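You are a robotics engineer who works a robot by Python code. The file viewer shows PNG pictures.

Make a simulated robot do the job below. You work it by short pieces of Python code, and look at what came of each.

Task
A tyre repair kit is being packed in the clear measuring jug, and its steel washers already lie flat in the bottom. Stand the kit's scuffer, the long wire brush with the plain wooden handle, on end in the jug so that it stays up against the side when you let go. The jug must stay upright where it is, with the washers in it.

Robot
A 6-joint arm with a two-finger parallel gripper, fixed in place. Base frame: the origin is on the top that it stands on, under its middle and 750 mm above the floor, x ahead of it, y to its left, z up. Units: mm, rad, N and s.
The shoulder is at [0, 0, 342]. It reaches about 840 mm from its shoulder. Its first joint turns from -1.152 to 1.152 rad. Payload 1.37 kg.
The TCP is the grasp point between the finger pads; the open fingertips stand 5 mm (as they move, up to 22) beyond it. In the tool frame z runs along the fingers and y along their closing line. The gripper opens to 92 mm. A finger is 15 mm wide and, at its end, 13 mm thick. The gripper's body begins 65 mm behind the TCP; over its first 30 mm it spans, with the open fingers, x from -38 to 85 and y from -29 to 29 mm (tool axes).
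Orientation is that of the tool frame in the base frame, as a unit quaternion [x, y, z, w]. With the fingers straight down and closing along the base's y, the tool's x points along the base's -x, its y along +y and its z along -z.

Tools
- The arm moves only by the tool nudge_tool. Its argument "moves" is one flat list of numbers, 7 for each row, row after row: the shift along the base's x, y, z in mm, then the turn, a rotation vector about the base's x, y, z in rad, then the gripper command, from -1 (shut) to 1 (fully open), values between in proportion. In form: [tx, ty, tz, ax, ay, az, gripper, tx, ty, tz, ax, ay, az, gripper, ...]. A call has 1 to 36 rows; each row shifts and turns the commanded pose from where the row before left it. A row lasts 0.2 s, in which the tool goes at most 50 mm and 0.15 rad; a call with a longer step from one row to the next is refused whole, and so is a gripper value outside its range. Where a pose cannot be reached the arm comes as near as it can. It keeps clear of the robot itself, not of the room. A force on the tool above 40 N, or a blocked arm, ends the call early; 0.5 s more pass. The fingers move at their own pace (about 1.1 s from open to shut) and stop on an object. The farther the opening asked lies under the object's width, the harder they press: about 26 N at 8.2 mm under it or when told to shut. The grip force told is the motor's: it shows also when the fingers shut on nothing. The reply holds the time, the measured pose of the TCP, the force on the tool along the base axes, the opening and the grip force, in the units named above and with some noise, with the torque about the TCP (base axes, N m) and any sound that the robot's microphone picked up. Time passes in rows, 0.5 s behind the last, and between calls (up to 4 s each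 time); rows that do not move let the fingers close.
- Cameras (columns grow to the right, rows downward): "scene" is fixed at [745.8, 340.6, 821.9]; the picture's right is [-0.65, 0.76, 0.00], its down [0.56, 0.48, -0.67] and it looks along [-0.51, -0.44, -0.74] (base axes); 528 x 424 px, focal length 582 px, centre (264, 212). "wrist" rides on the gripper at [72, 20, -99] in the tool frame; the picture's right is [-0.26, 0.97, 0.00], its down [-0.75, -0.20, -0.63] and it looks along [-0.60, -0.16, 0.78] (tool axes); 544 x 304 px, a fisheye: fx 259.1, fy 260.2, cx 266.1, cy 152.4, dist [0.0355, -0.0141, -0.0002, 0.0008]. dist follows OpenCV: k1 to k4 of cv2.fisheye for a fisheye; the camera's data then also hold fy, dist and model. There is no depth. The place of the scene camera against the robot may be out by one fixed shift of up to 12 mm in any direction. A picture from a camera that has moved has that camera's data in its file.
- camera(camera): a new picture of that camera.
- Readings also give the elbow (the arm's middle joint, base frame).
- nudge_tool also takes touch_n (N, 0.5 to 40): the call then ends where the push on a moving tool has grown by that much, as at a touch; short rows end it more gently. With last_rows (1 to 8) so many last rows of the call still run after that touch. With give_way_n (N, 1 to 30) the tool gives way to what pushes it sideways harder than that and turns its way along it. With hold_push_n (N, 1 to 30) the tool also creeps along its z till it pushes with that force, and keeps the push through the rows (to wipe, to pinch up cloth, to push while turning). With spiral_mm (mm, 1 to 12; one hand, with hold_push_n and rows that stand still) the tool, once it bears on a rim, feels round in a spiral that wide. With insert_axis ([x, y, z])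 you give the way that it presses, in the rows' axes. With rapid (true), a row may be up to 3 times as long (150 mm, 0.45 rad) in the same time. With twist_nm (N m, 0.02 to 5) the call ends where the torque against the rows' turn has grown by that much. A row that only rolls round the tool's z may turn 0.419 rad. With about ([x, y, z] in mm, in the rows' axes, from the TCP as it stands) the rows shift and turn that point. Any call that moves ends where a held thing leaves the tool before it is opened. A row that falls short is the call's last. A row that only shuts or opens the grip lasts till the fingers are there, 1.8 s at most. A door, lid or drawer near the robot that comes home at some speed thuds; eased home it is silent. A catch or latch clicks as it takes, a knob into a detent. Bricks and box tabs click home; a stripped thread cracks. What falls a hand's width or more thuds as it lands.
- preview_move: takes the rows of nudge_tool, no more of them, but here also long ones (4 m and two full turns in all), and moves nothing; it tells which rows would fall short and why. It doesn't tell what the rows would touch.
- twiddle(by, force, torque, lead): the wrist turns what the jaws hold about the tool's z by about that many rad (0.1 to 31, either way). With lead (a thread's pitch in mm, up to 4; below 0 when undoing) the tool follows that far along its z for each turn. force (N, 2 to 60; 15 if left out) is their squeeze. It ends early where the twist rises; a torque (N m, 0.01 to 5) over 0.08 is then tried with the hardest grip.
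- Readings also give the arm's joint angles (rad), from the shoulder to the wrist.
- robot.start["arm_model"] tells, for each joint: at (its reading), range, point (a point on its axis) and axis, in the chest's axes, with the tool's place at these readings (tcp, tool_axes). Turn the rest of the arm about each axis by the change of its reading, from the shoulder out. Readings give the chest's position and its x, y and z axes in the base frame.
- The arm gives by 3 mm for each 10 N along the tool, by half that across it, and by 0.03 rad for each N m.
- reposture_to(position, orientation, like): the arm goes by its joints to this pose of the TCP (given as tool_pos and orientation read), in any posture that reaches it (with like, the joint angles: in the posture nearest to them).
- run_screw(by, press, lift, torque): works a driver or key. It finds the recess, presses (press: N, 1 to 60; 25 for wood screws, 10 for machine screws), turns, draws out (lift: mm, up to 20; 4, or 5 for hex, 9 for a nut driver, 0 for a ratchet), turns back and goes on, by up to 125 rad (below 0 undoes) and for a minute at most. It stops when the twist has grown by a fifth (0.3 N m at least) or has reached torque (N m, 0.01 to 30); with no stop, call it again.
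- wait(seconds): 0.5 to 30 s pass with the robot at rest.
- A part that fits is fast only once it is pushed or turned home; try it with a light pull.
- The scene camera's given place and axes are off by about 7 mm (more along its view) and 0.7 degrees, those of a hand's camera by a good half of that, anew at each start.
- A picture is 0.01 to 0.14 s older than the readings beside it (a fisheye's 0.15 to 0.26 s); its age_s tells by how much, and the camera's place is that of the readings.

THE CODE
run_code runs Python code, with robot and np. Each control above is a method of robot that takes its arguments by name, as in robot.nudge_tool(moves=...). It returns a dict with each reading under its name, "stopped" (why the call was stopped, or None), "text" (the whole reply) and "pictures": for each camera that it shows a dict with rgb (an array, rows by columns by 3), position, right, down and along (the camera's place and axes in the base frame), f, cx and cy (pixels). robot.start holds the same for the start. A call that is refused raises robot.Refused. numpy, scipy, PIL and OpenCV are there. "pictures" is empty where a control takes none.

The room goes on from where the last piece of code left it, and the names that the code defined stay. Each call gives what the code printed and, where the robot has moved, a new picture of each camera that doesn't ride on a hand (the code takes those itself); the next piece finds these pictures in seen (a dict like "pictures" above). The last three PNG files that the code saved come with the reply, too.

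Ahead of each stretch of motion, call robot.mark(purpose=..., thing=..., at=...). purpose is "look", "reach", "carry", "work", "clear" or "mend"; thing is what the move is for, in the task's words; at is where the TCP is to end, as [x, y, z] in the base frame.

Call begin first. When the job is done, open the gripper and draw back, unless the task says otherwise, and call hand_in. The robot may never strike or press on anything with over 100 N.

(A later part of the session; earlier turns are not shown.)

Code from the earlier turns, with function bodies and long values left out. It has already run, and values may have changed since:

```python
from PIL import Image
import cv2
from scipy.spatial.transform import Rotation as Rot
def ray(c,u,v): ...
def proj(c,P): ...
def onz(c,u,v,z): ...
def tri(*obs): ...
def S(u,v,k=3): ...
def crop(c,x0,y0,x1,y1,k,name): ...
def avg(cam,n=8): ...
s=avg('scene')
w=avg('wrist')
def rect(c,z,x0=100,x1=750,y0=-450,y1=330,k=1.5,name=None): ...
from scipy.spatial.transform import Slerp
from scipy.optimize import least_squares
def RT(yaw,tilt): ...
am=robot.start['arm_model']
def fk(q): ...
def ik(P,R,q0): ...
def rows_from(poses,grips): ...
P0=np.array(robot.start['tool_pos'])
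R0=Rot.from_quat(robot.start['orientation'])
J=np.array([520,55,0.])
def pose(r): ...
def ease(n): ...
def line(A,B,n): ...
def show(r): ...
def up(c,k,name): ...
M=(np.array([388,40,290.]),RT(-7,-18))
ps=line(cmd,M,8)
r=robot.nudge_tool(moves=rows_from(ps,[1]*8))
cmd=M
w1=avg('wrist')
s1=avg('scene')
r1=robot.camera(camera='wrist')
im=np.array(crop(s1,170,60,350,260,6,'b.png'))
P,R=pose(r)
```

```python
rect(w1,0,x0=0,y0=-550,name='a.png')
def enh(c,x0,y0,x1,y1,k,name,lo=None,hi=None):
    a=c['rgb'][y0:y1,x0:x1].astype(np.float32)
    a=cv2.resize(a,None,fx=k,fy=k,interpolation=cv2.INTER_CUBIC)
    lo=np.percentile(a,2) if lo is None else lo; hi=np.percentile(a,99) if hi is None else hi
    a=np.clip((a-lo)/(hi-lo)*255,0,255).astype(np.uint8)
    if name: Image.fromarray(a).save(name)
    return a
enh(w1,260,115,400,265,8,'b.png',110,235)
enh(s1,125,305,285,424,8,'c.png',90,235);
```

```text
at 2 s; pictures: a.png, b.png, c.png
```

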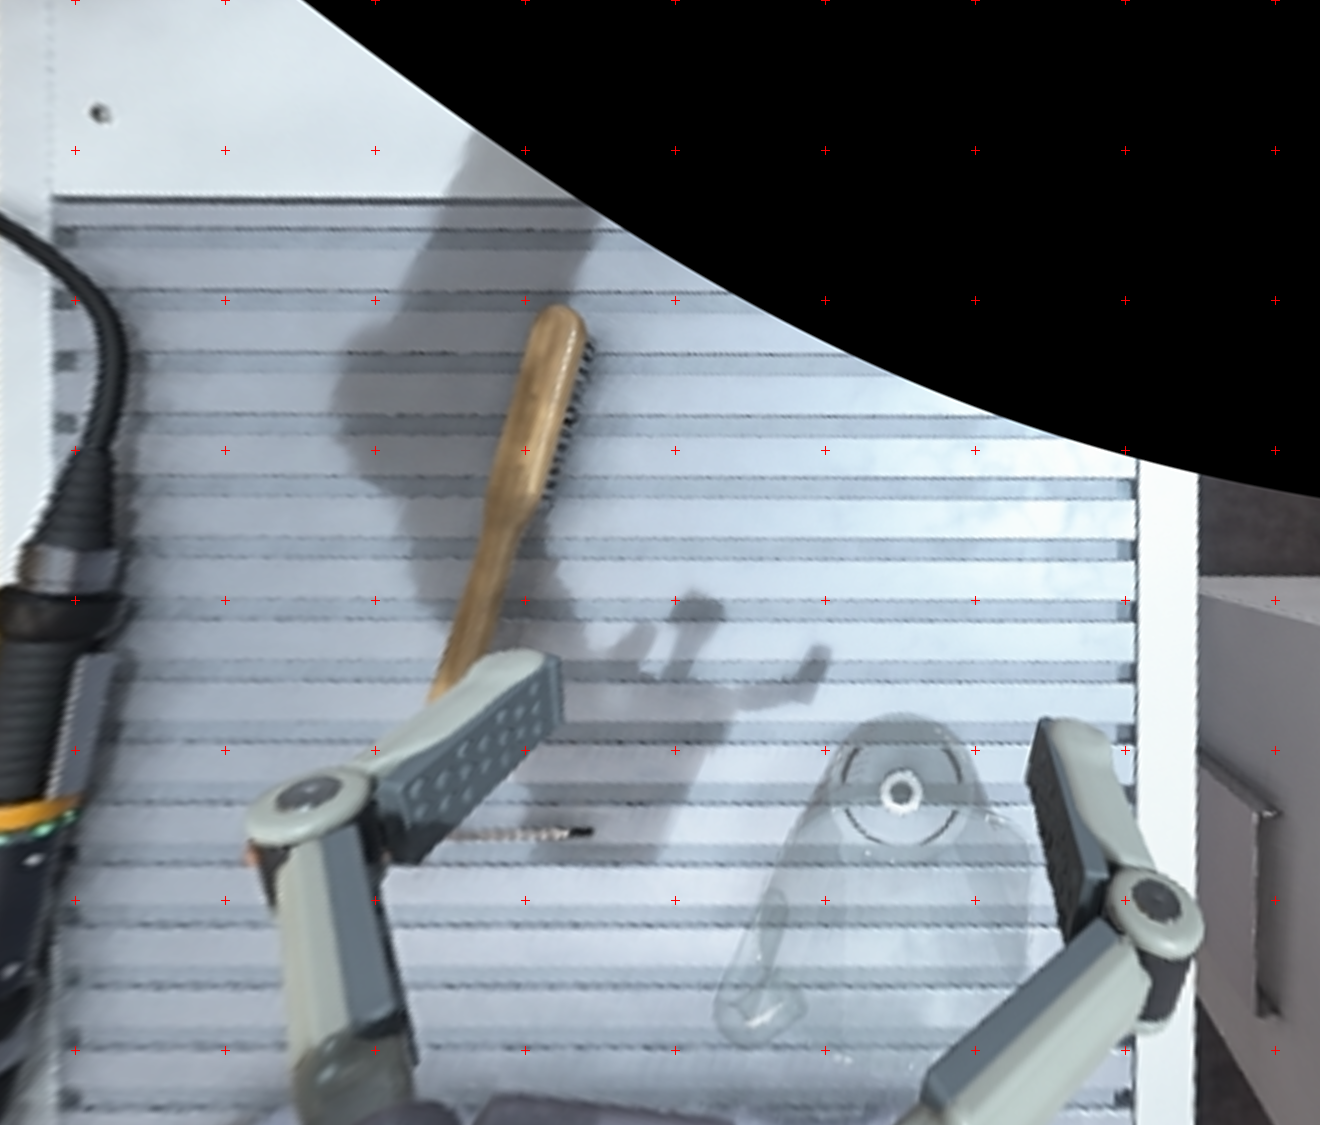

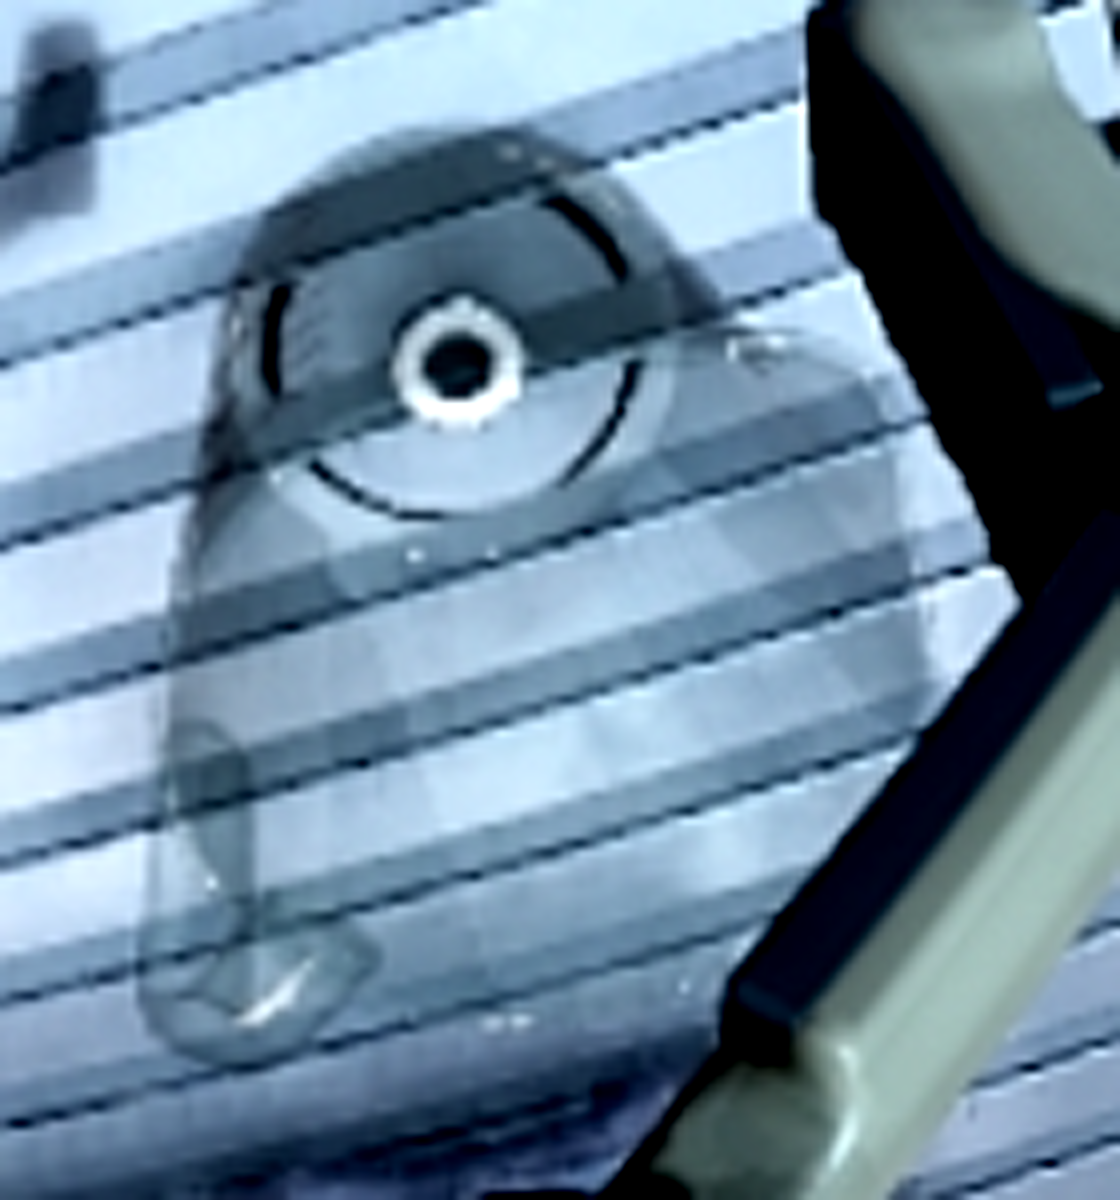

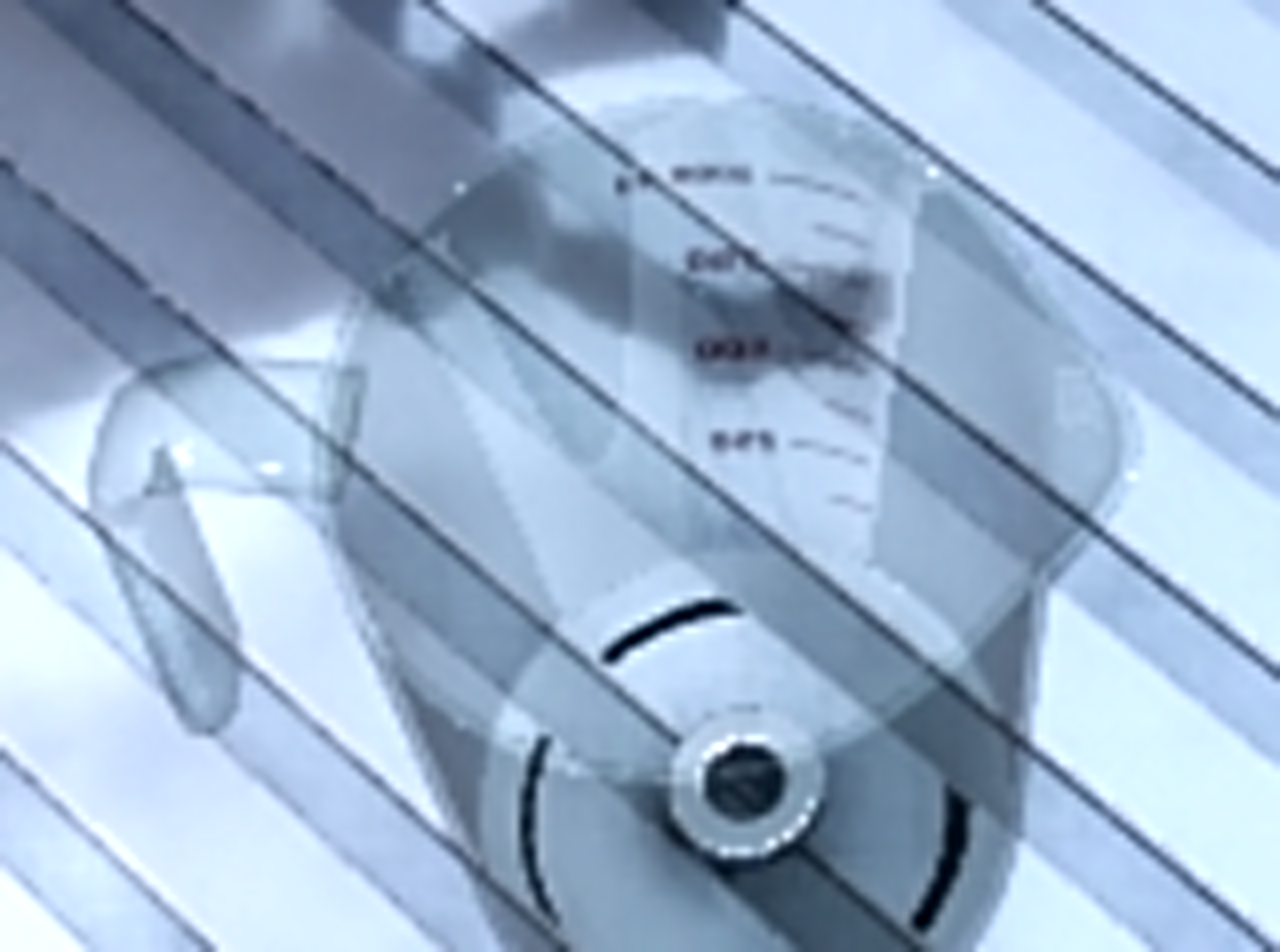

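```python
from scipy.ndimage import gaussian_filter1d
# slot edge points: near (low-x) and far edges, by gradient in rectified pictures
def rectgray(c,x0,x1,y0,y1,k=3):
    xs=np.arange(x0,x1,1/k);ys=np.arange(y0,y1,1.)
    Y,X=np.meshgrid(ys,xs)
    uv=proj(c,np.stack([X,Y,0*X],-1)).astype(np.float32)
    return xs,cv2.remap(c['rgb'].mean(2).astype(np.float32),uv[...,0],uv[...,1],cv2.INTER_CUBIC).mean(1)
def slotpts(c,ys,xoff,side,ks):
    out=[]
    for y in ys:
        for k in ks:
            xc=152+41.1*k+xoff+(0 if side==0 else 13)
            uv=proj(c,np.array([xc,y,0.]));H,W=c['rgb'].shape[:2]
            if not(6<uv[0]<W-6 and 6<uv[1]<H-6): continue
            xs,g=rectgray(c,xc-5,xc+5,y-10,y+10)
            i=np.argmin(gaussian_filter1d(g,1.5))
            if i<4 or i>len(xs)-5: continue
            if min(g[0],g[-1])-g[i]<6: continue
            out.append((k,side,y,xs[i]))
    return out
A=slotpts(s,range(-400,200,60),-12,0,range(0,14))
for nm,c in (('w',w),('w1',w1)):
    for side,ks in((0,range(0,5)),(1,range(5,14))):
        B=np.array(slotpts(c,range(-400,200,60),0,side,ks))
        X=np.c_[np.ones(len(B)),B[:,0],B[:,2]];co=least_squares(lambda p:X@p-B[:,3],[152,41,0],loss='soft_l1',f_scale=.3).x;print(nm,side,len(B),co.round(4),np.median(abs(X@co-B[:,3])).round(2))
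B=np.array(A);X=np.c_[np.ones(len(B)),B[:,0],B[:,2]];co=least_squares(lambda p:X@p-B[:,3],[140,41,0],loss='soft_l1',f_scale=.3).x;print('s',len(B),co.round(4),np.median(abs(X@co-B[:,3])).round(2))
s2=dict(s);s2['position']=s['position']+np.array([12,0,0])
print('washer',tri((s2,125+S(745,782,8)[0],305+S(745,782,8)[1]),(w,30+S(991,637,6)[0],10+S(991,637,6)[1]),(w1,260+S(458,366,8)[0],115+S(458,366,8)[1])))
print('hole',tri((s2,100+S(176,599,8)[0],190+S(176,599,8)[1]),(w,30+S(329,737,6)[0],10+S(329,737,6)[1])))
CAMT=np.array([72,20,-99.])
print(w1['position']-R.apply(CAMT), w['position']-R0.apply(CAMT))
for nm,c in (('a',s2),('b',w),('c',w1)): rect(c,34,x0=180,x1=500,y0=-280,y1=-100,k=3.5,name=nm+'.png')
ims=[np.array(Image.open(n+'.png')) for n in 'abc'];Image.fromarray(np.hstack(ims)).save('d.png')
import os
for n in 'abc': os.remove(n+'.png')
```

```text
w 0 26 [1.526836e+02 4.118550e+01 2.800000e-03] 0.19
w 1 77 [1.662504e+02 4.085070e+01 1.600000e-03] 0.23
w1 0 34 [1.541821e+02 4.114800e+01 3.600000e-03] 0.23
w1 1 70 [1.686671e+02 4.070770e+01 1.800000e-03] 0.22
s 115 [1.400906e+02 4.130020e+01 1.100000e-03] 0.18
washer (array([523.7,  51.5,   8.4]), [0.8, 0.6, 1.1])
hole (array([ 462.3, -225. ,   40.6]), [0.2, 0.2])
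[385.29111784  38.67483721 289.91434368] [366.1        252.4020402  381.94019796]
at 2 s; pictures: d.png
```

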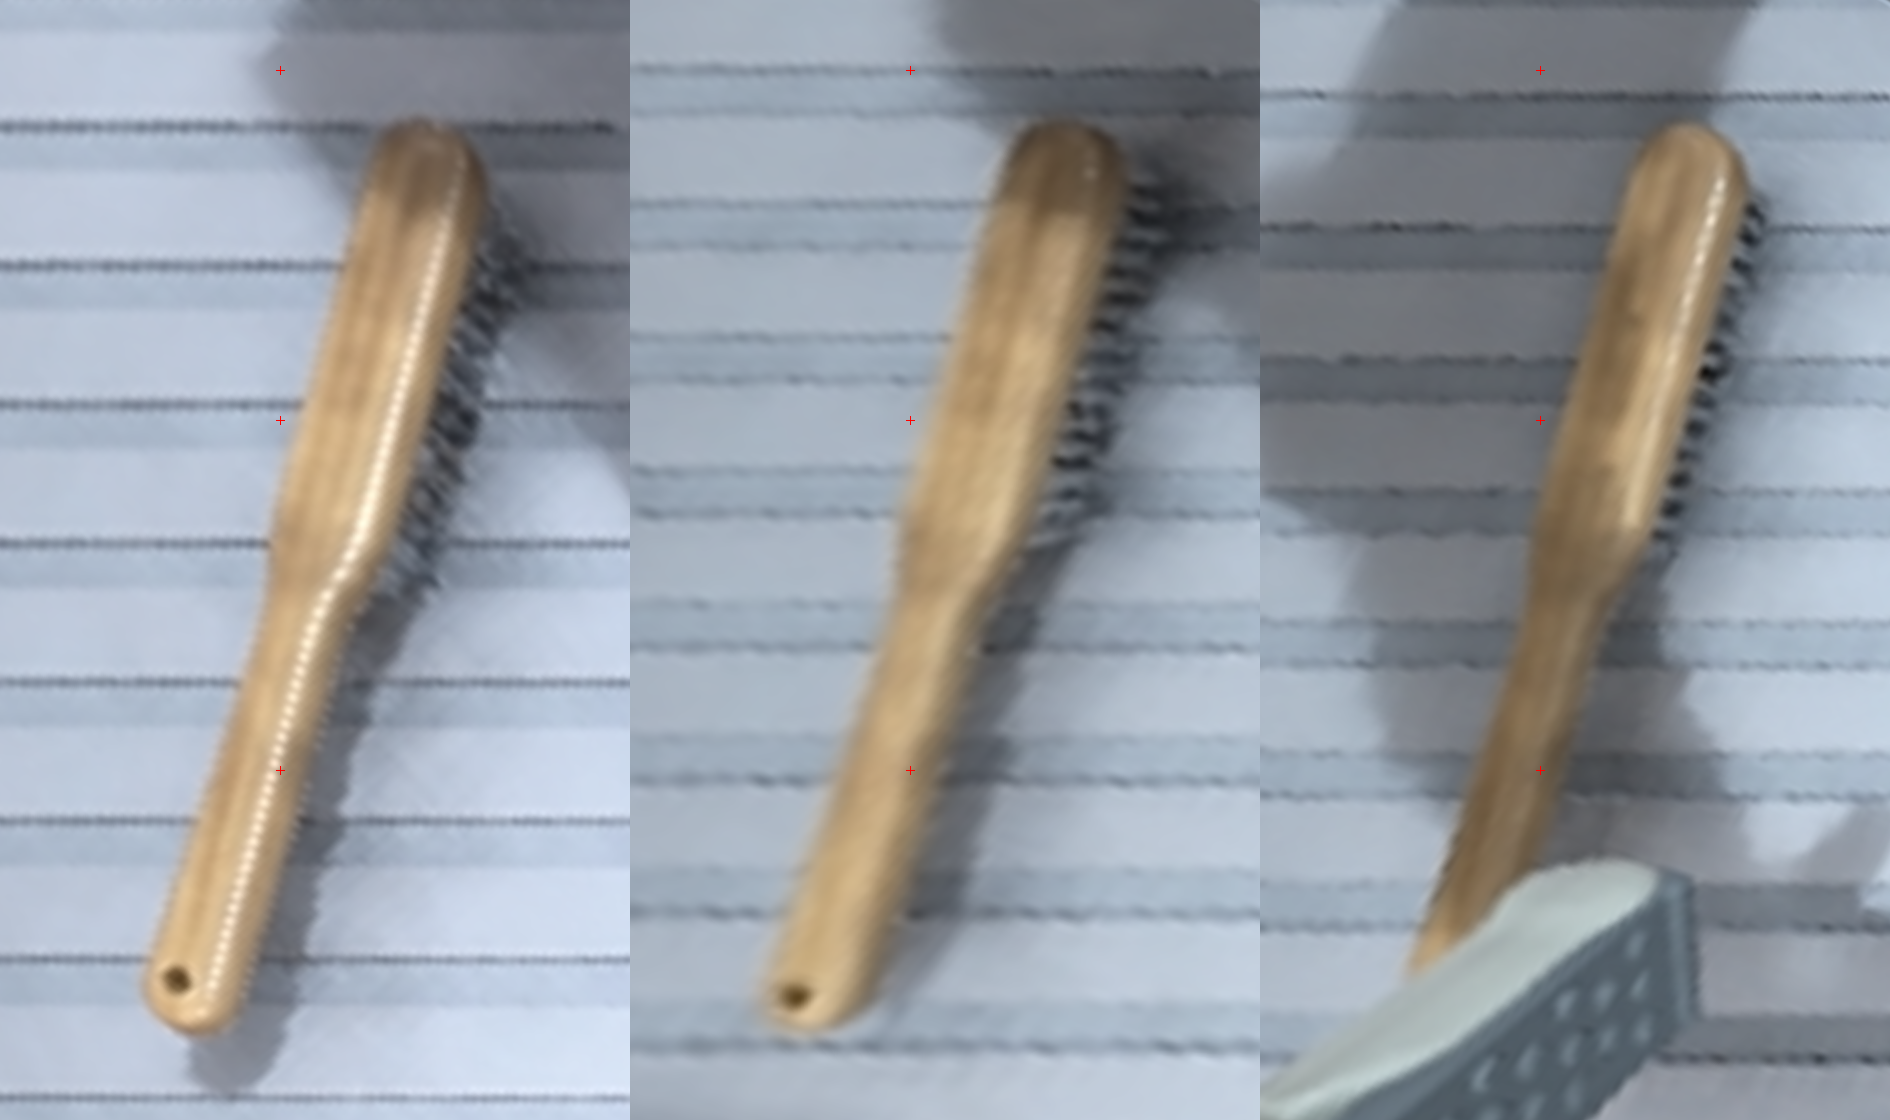

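```python
rimS=[(330,400),(355,308),(460,186),(560,125),(700,93),(800,100),(900,722),(780,772),(660,787),(570,772),(460,724),(345,575)]
rimS=[(125+S(a,b,8)[0],305+S(a,b,8)[1]) for a,b in rimS]
rimW=[(415,555-140)]
def circfit(c,pts,z):
    Q=np.array([onz(c,u,v,z)[:2] for u,v in pts])
    o=least_squares(lambda p:np.linalg.norm(Q-p[:2],axis=1)-p[2],[520,50,60]);return o.x.round(1),abs(o.fun).mean().round(2)
for z in (120,130,140,150,160,170): print(z,circfit(s2,rimS,z))
footS=[(610,660),(660,622),(730,606),(545,742),(528,830),(548,910),(958,800),(950,870),(920,925)]
footS=[(125+S(a,b,8)[0],305+S(a,b,8)[1]) for a,b in footS]
footW=[(283,290),(272,345),(275,395),(315,468),(370,503),(440,516),(570,482),(612,425),(632,365),(620,270),(590,228),(550,202)]
footW=[(260+S(a,b,8)[0],115+S(a,b,8)[1]) for a,b in footW]
print(circfit(s2,footS,0),circfit(w1,footW,0))
def drawjug(c,box,k,name,C,H,Rt,Rb,lo=100,hi=235):
    im=enh(c,*box,k,None,lo,hi).copy()
    for z,rr in ((H,Rt),(3,Rb)):
        for a in np.radians(np.arange(0,360,10)):
            uv=proj(c,np.array([C[0]+rr*np.cos(a),C[1]+rr*np.sin(a),z]));cv2.circle(im,(int((uv[0]+.5-box[0])*k),int((uv[1]+.5-box[1])*k)),2,(255,0,0),-1)
    Image.fromarray(im).save(name)
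drawjug(w1,(260,115,400,265),7,'a.png',(523.5,51.5),145,62,49)
drawjug(w,(135,85,235,195),9,'b.png',(523.5,51.5),145,62,49)
drawjug(s2,(125,305,285,424),8,'c.png',(522,51),145,62,49)
```

```text
120 (array([514.7,  43.4,  63.2]), np.float64(0.3))
130 (array([518.2,  47.7,  62.3]), np.float64(0.3))
140 (array([521.7,  51.9,  61.4]), np.float64(0.29))
150 (array([525.1,  56.1,  60.5]), np.float64(0.29))
160 (array([528.6,  60.4,  59.6]), np.float64(0.28))
170 (array([532.1,  64.6,  58.7]), np.float64(0.28))
(array([524.5,  52.4,  39.5]), np.float64(0.22)) (array([525.6,  50.7,  39.1]), np.float64(0.41))
at 2 s; pictures: a.png, b.png, c.png
```

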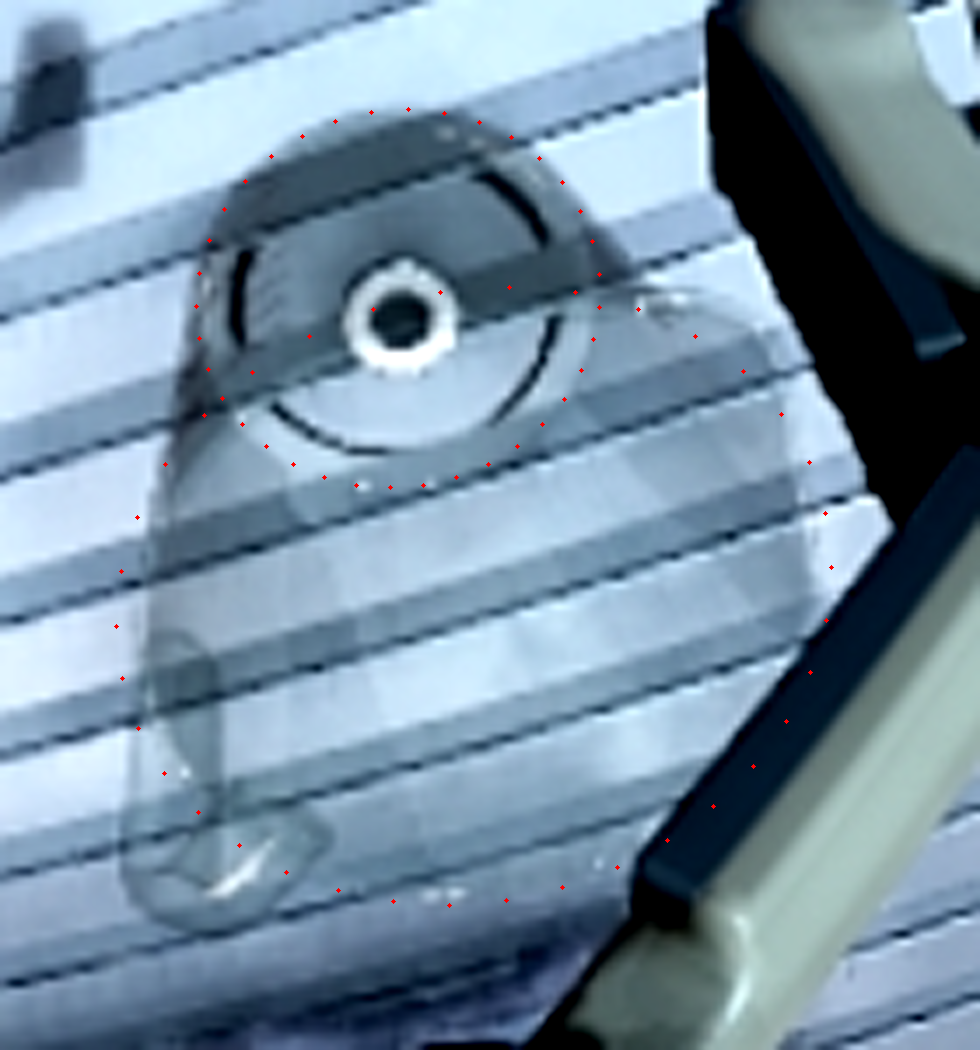

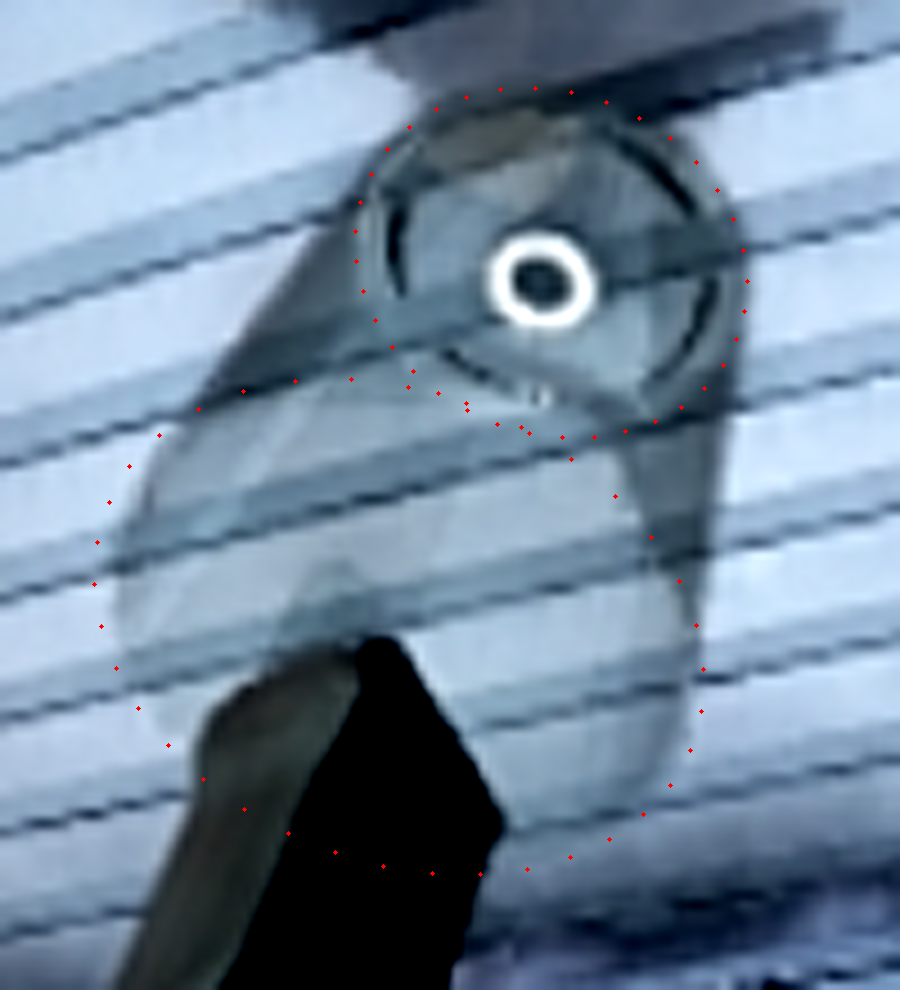

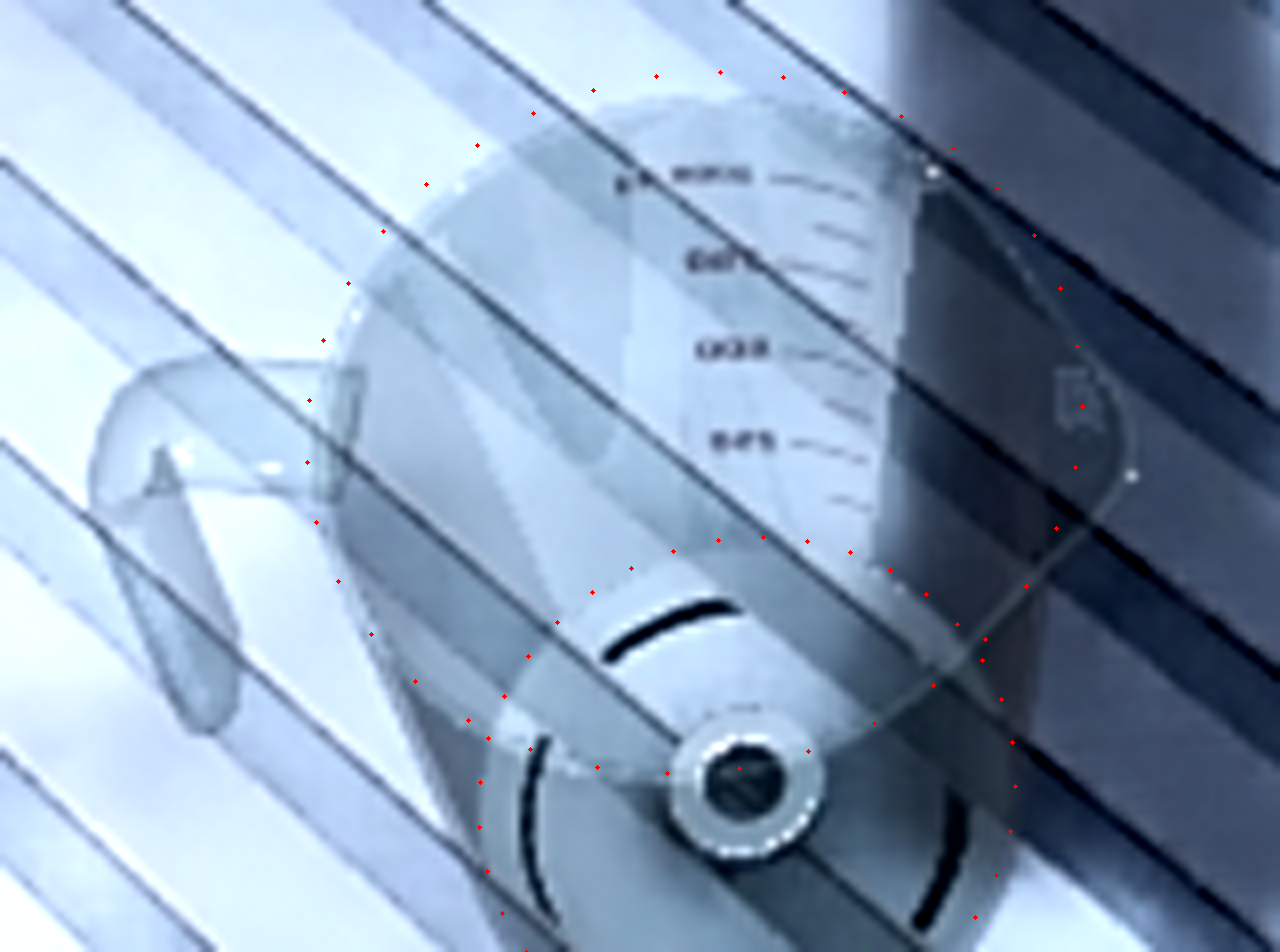

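```python
def show(r):
    print({k:r.get(k) for k in ('stopped','clock','tool_pos','orientation','force','moment','gripper_width','gripper_force','joint angles')})
cur=(np.array([386.2,38.6,289.6]),Rot.from_quat(r['orientation']))
PG=(np.array([408,-210,98.]),RT(-15.3,-42))
ps=line(cur,PG,10)
# keep the hand a little higher in the first half
ps=[(p+np.array([0,0,25*np.sin(np.pi*t)]),rr) for (p,rr),t in zip(ps,ease(10))]
mv=rows_from(ps,list(np.linspace(0.9,0.25,10)))
print(robot.preview_move(moves=mv)['text'])
robot.mark(purpose='reach',thing='scuffer (wire brush)',at=[408,-210,32])
r=robot.nudge_tool(moves=mv);show(r);r2=r
w2=avg('wrist');s_2=avg('scene')
print(w2['position'])
up(w2,3,'a.png')
```

```text
every row is in reach
{'stopped': None, 'clock': 4.5, 'tool_pos': [409.3, -207.6, 99.0], 'orientation': [0.125, 0.926, 0.048, -0.353], 'force': [0.1, 0.5, -0.4], 'moment': [0.03, 0.01, 0.0], 'gripper_width': 57.5, 'gripper_force': 0.0, 'joint angles': [0.428, 1.311, 0.0, 0.976, -0.105, 1.578, -0.12]}
[ 426.9 -192.7  220.4]
at 5 s; pictures: scene, a.png
```

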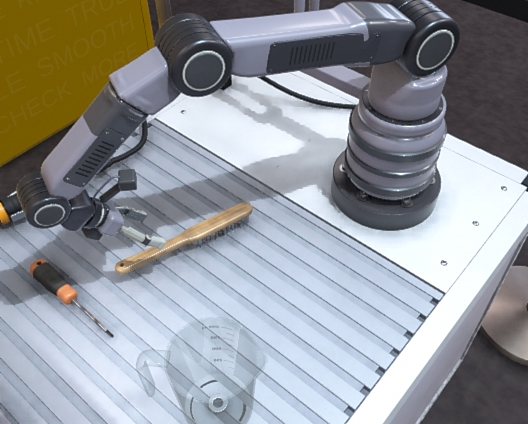

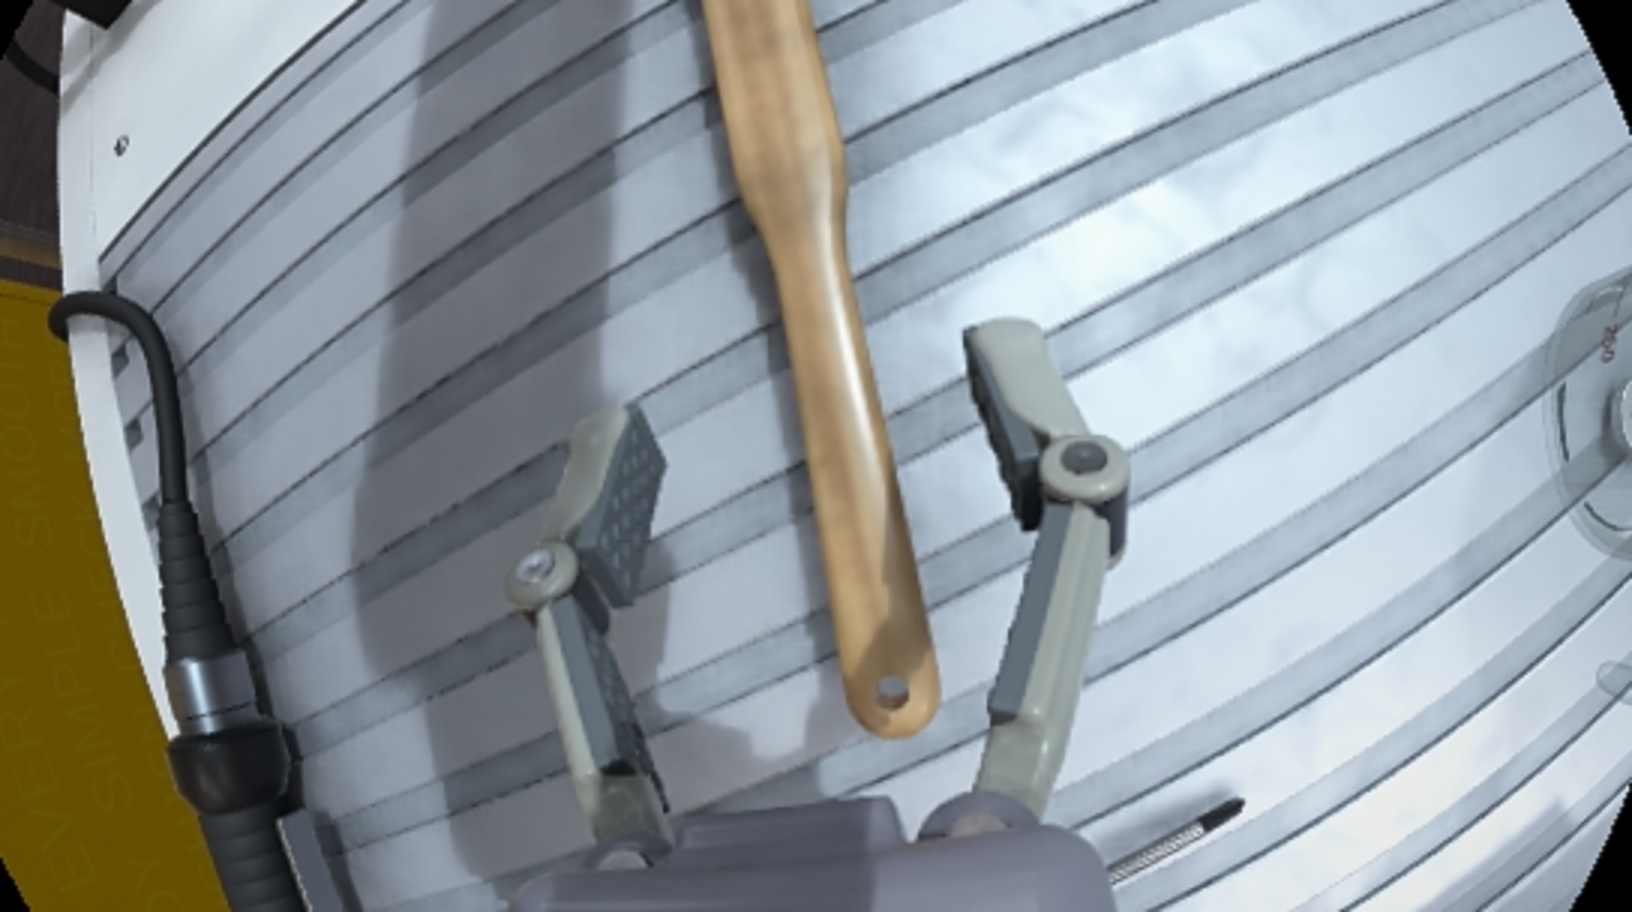

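```python
P2,R2=pose(r2)
print('ori err',(R2*RT(-15.3,-42).inv()).as_rotvec())
holeW2=S(891,691)
oh=[(s2,100+S(176,599,8)[0],190+S(176,599,8)[1]),(w,30+S(329,737,6)[0],10+S(329,737,6)[1]),(w2,*holeW2)]
print('hole',tri(*oh),tri(oh[0],oh[2]),tri(oh[1],oh[2]))
print('sdtip',tri((w2,*S(1243,802)),(w,*S(389,437)),(w1,*S(650,619)),(s2,*S(338,1007))))
for side,ks in((0,range(0,6)),(1,range(7,11))):
    B=np.array(slotpts(w2,range(-400,0,30),0,side,ks))
    X=np.c_[np.ones(len(B)),B[:,0],B[:,2]];co=least_squares(lambda p:X@p-B[:,3],[152,41,0],loss='soft_l1',f_scale=.3).x;print(side,len(B),co.round(4),np.median(abs(X@co-B[:,3])).round(2))
im=rect(w2,32,x0=280,x1=500,y0=-280,y1=-130,k=5,name='a.png')
# handle edges by colour
hsv=im.astype(int); m=(hsv[...,0]-hsv[...,2])>20
pts=[]
for x in range(290,476,10):
    i=int((x-280)*5); j=np.where(m[i])[0]
    if len(j): pts.append((x,-280+(j.min()+j.max())/10,(j.max()-j.min())/5))
pts=np.array(pts);print(pts.round(1))
co=np.polyfit(pts[:-2,0],pts[:-2,1],1);print(co,np.degrees(np.arctan(co[0])))
# fingers overlay
im=np.array(Image.fromarray(w2['rgb']).resize((1632,912),Image.BICUBIC))
for sy in(-1,1):
    for x in(-7.5,7.5):
        for z in(-20,-10,0,10,17):
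            uv=proj(w2,P2+R2.apply([x,sy*57.5/2,z]));cv2.circle(im,(int((uv[0]+.5)*3),int((uv[1]+.5)*3)),2,(255,0,0),-1)
Image.fromarray(im[250:750,450:1200]).resize((1500,1000)).save('b.png')
```

```text
ori err [-0.00057953 -0.00455301 -0.00156862]
hole (array([ 463.3, -223.1,   42.7]), [0.2, 1.7, 1.7]) (array([ 464.2, -222.2,   44.7]), [0.4, 0.4]) (array([ 463.3, -223.1,   42.6]), [1.7, 1.7])
sdtip (array([ 551.1, -151.3,    8. ]), [0.7, 1.0, 0.5, 0.3])
Traceback (most recent call last):
  File "code12", line 10, in <module>
    X=np.c_[np.ones(len(B)),B[:,0],B[:,2]];co=least_squares(lambda p:X@p-B[:,3],[152,41,0],loss='soft_l1',f_scale=.3).x;print(side,len(B),co.round(4),np.median(abs(X@co-B[:,3])).round(2))
                            ~^^^^^
IndexError: too many indices for array: array is 1-dimensional, but 2 were indexed
at 5 s; pictures: none, as the robot has not moved
```

```python
im=rect(w2,33,x0=280,x1=500,y0=-280,y1=-130,k=5,name='a.png')
hsv=im.astype(int); m=((hsv[...,0]-hsv[...,2])>20)&(hsv[...,1]>40)
pts=[]
for x in range(300,476,10):
    i=int((x-280)*5); j=np.where(m[i])[0]
    if len(j): pts.append((x,-280+(j.min()+j.max())/10,(j.max()-j.min())/5))
pts=np.array(pts);print(pts.round(1))
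co=np.polyfit(pts[2:-2,0],pts[2:-2,1],1);print(co,np.degrees(np.arctan(co[0])))
im=np.array(Image.fromarray(w2['rgb']).resize((1632,912),Image.BICUBIC))
for sy in(-1,1):
    for x in(-7.5,7.5):
        for z in(-20,-10,0,10,17):
            uv=proj(w2,P2+R2.apply([x,sy*57.5/2,z]));cv2.circle(im,(int((uv[0]+.5)*3),int((uv[1]+.5)*3)),2,(255,0,0),-1)
Image.fromarray(im[250:750,450:1200]).resize((1500,1000)).save('b.png')
rect(w2,0,x0=0,y0=-550,name='c.png');
```

```text
[[ 300.  -177.2   30.4]
 [ 310.  -180.    30.8]
 [ 320.  -182.7   30.6]
 [ 330.  -185.5   30.6]
 [ 340.  -187.7   29.4]
 [ 350.  -189.9   25. ]
 [ 360.  -193.6   20.4]
 [ 370.  -196.9   19. ]
 [ 380.  -199.7   19.4]
 [ 390.  -202.4   19.6]
 [ 400.  -205.3   20.2]
 [ 410.  -208.1   21. ]
 [ 420.  -211.1   21.4]
 [ 430.  -214.1   21.8]
 [ 440.  -216.9   22.6]
 [ 450.  -219.8   22.8]
 [ 460.  -222.5   23.4]
 [ 470.  -224.2   22. ]]
[ -0.28881319 -89.78549451] -16.10941484594672
at 5 s; pictures: a.png, b.png, c.png
```

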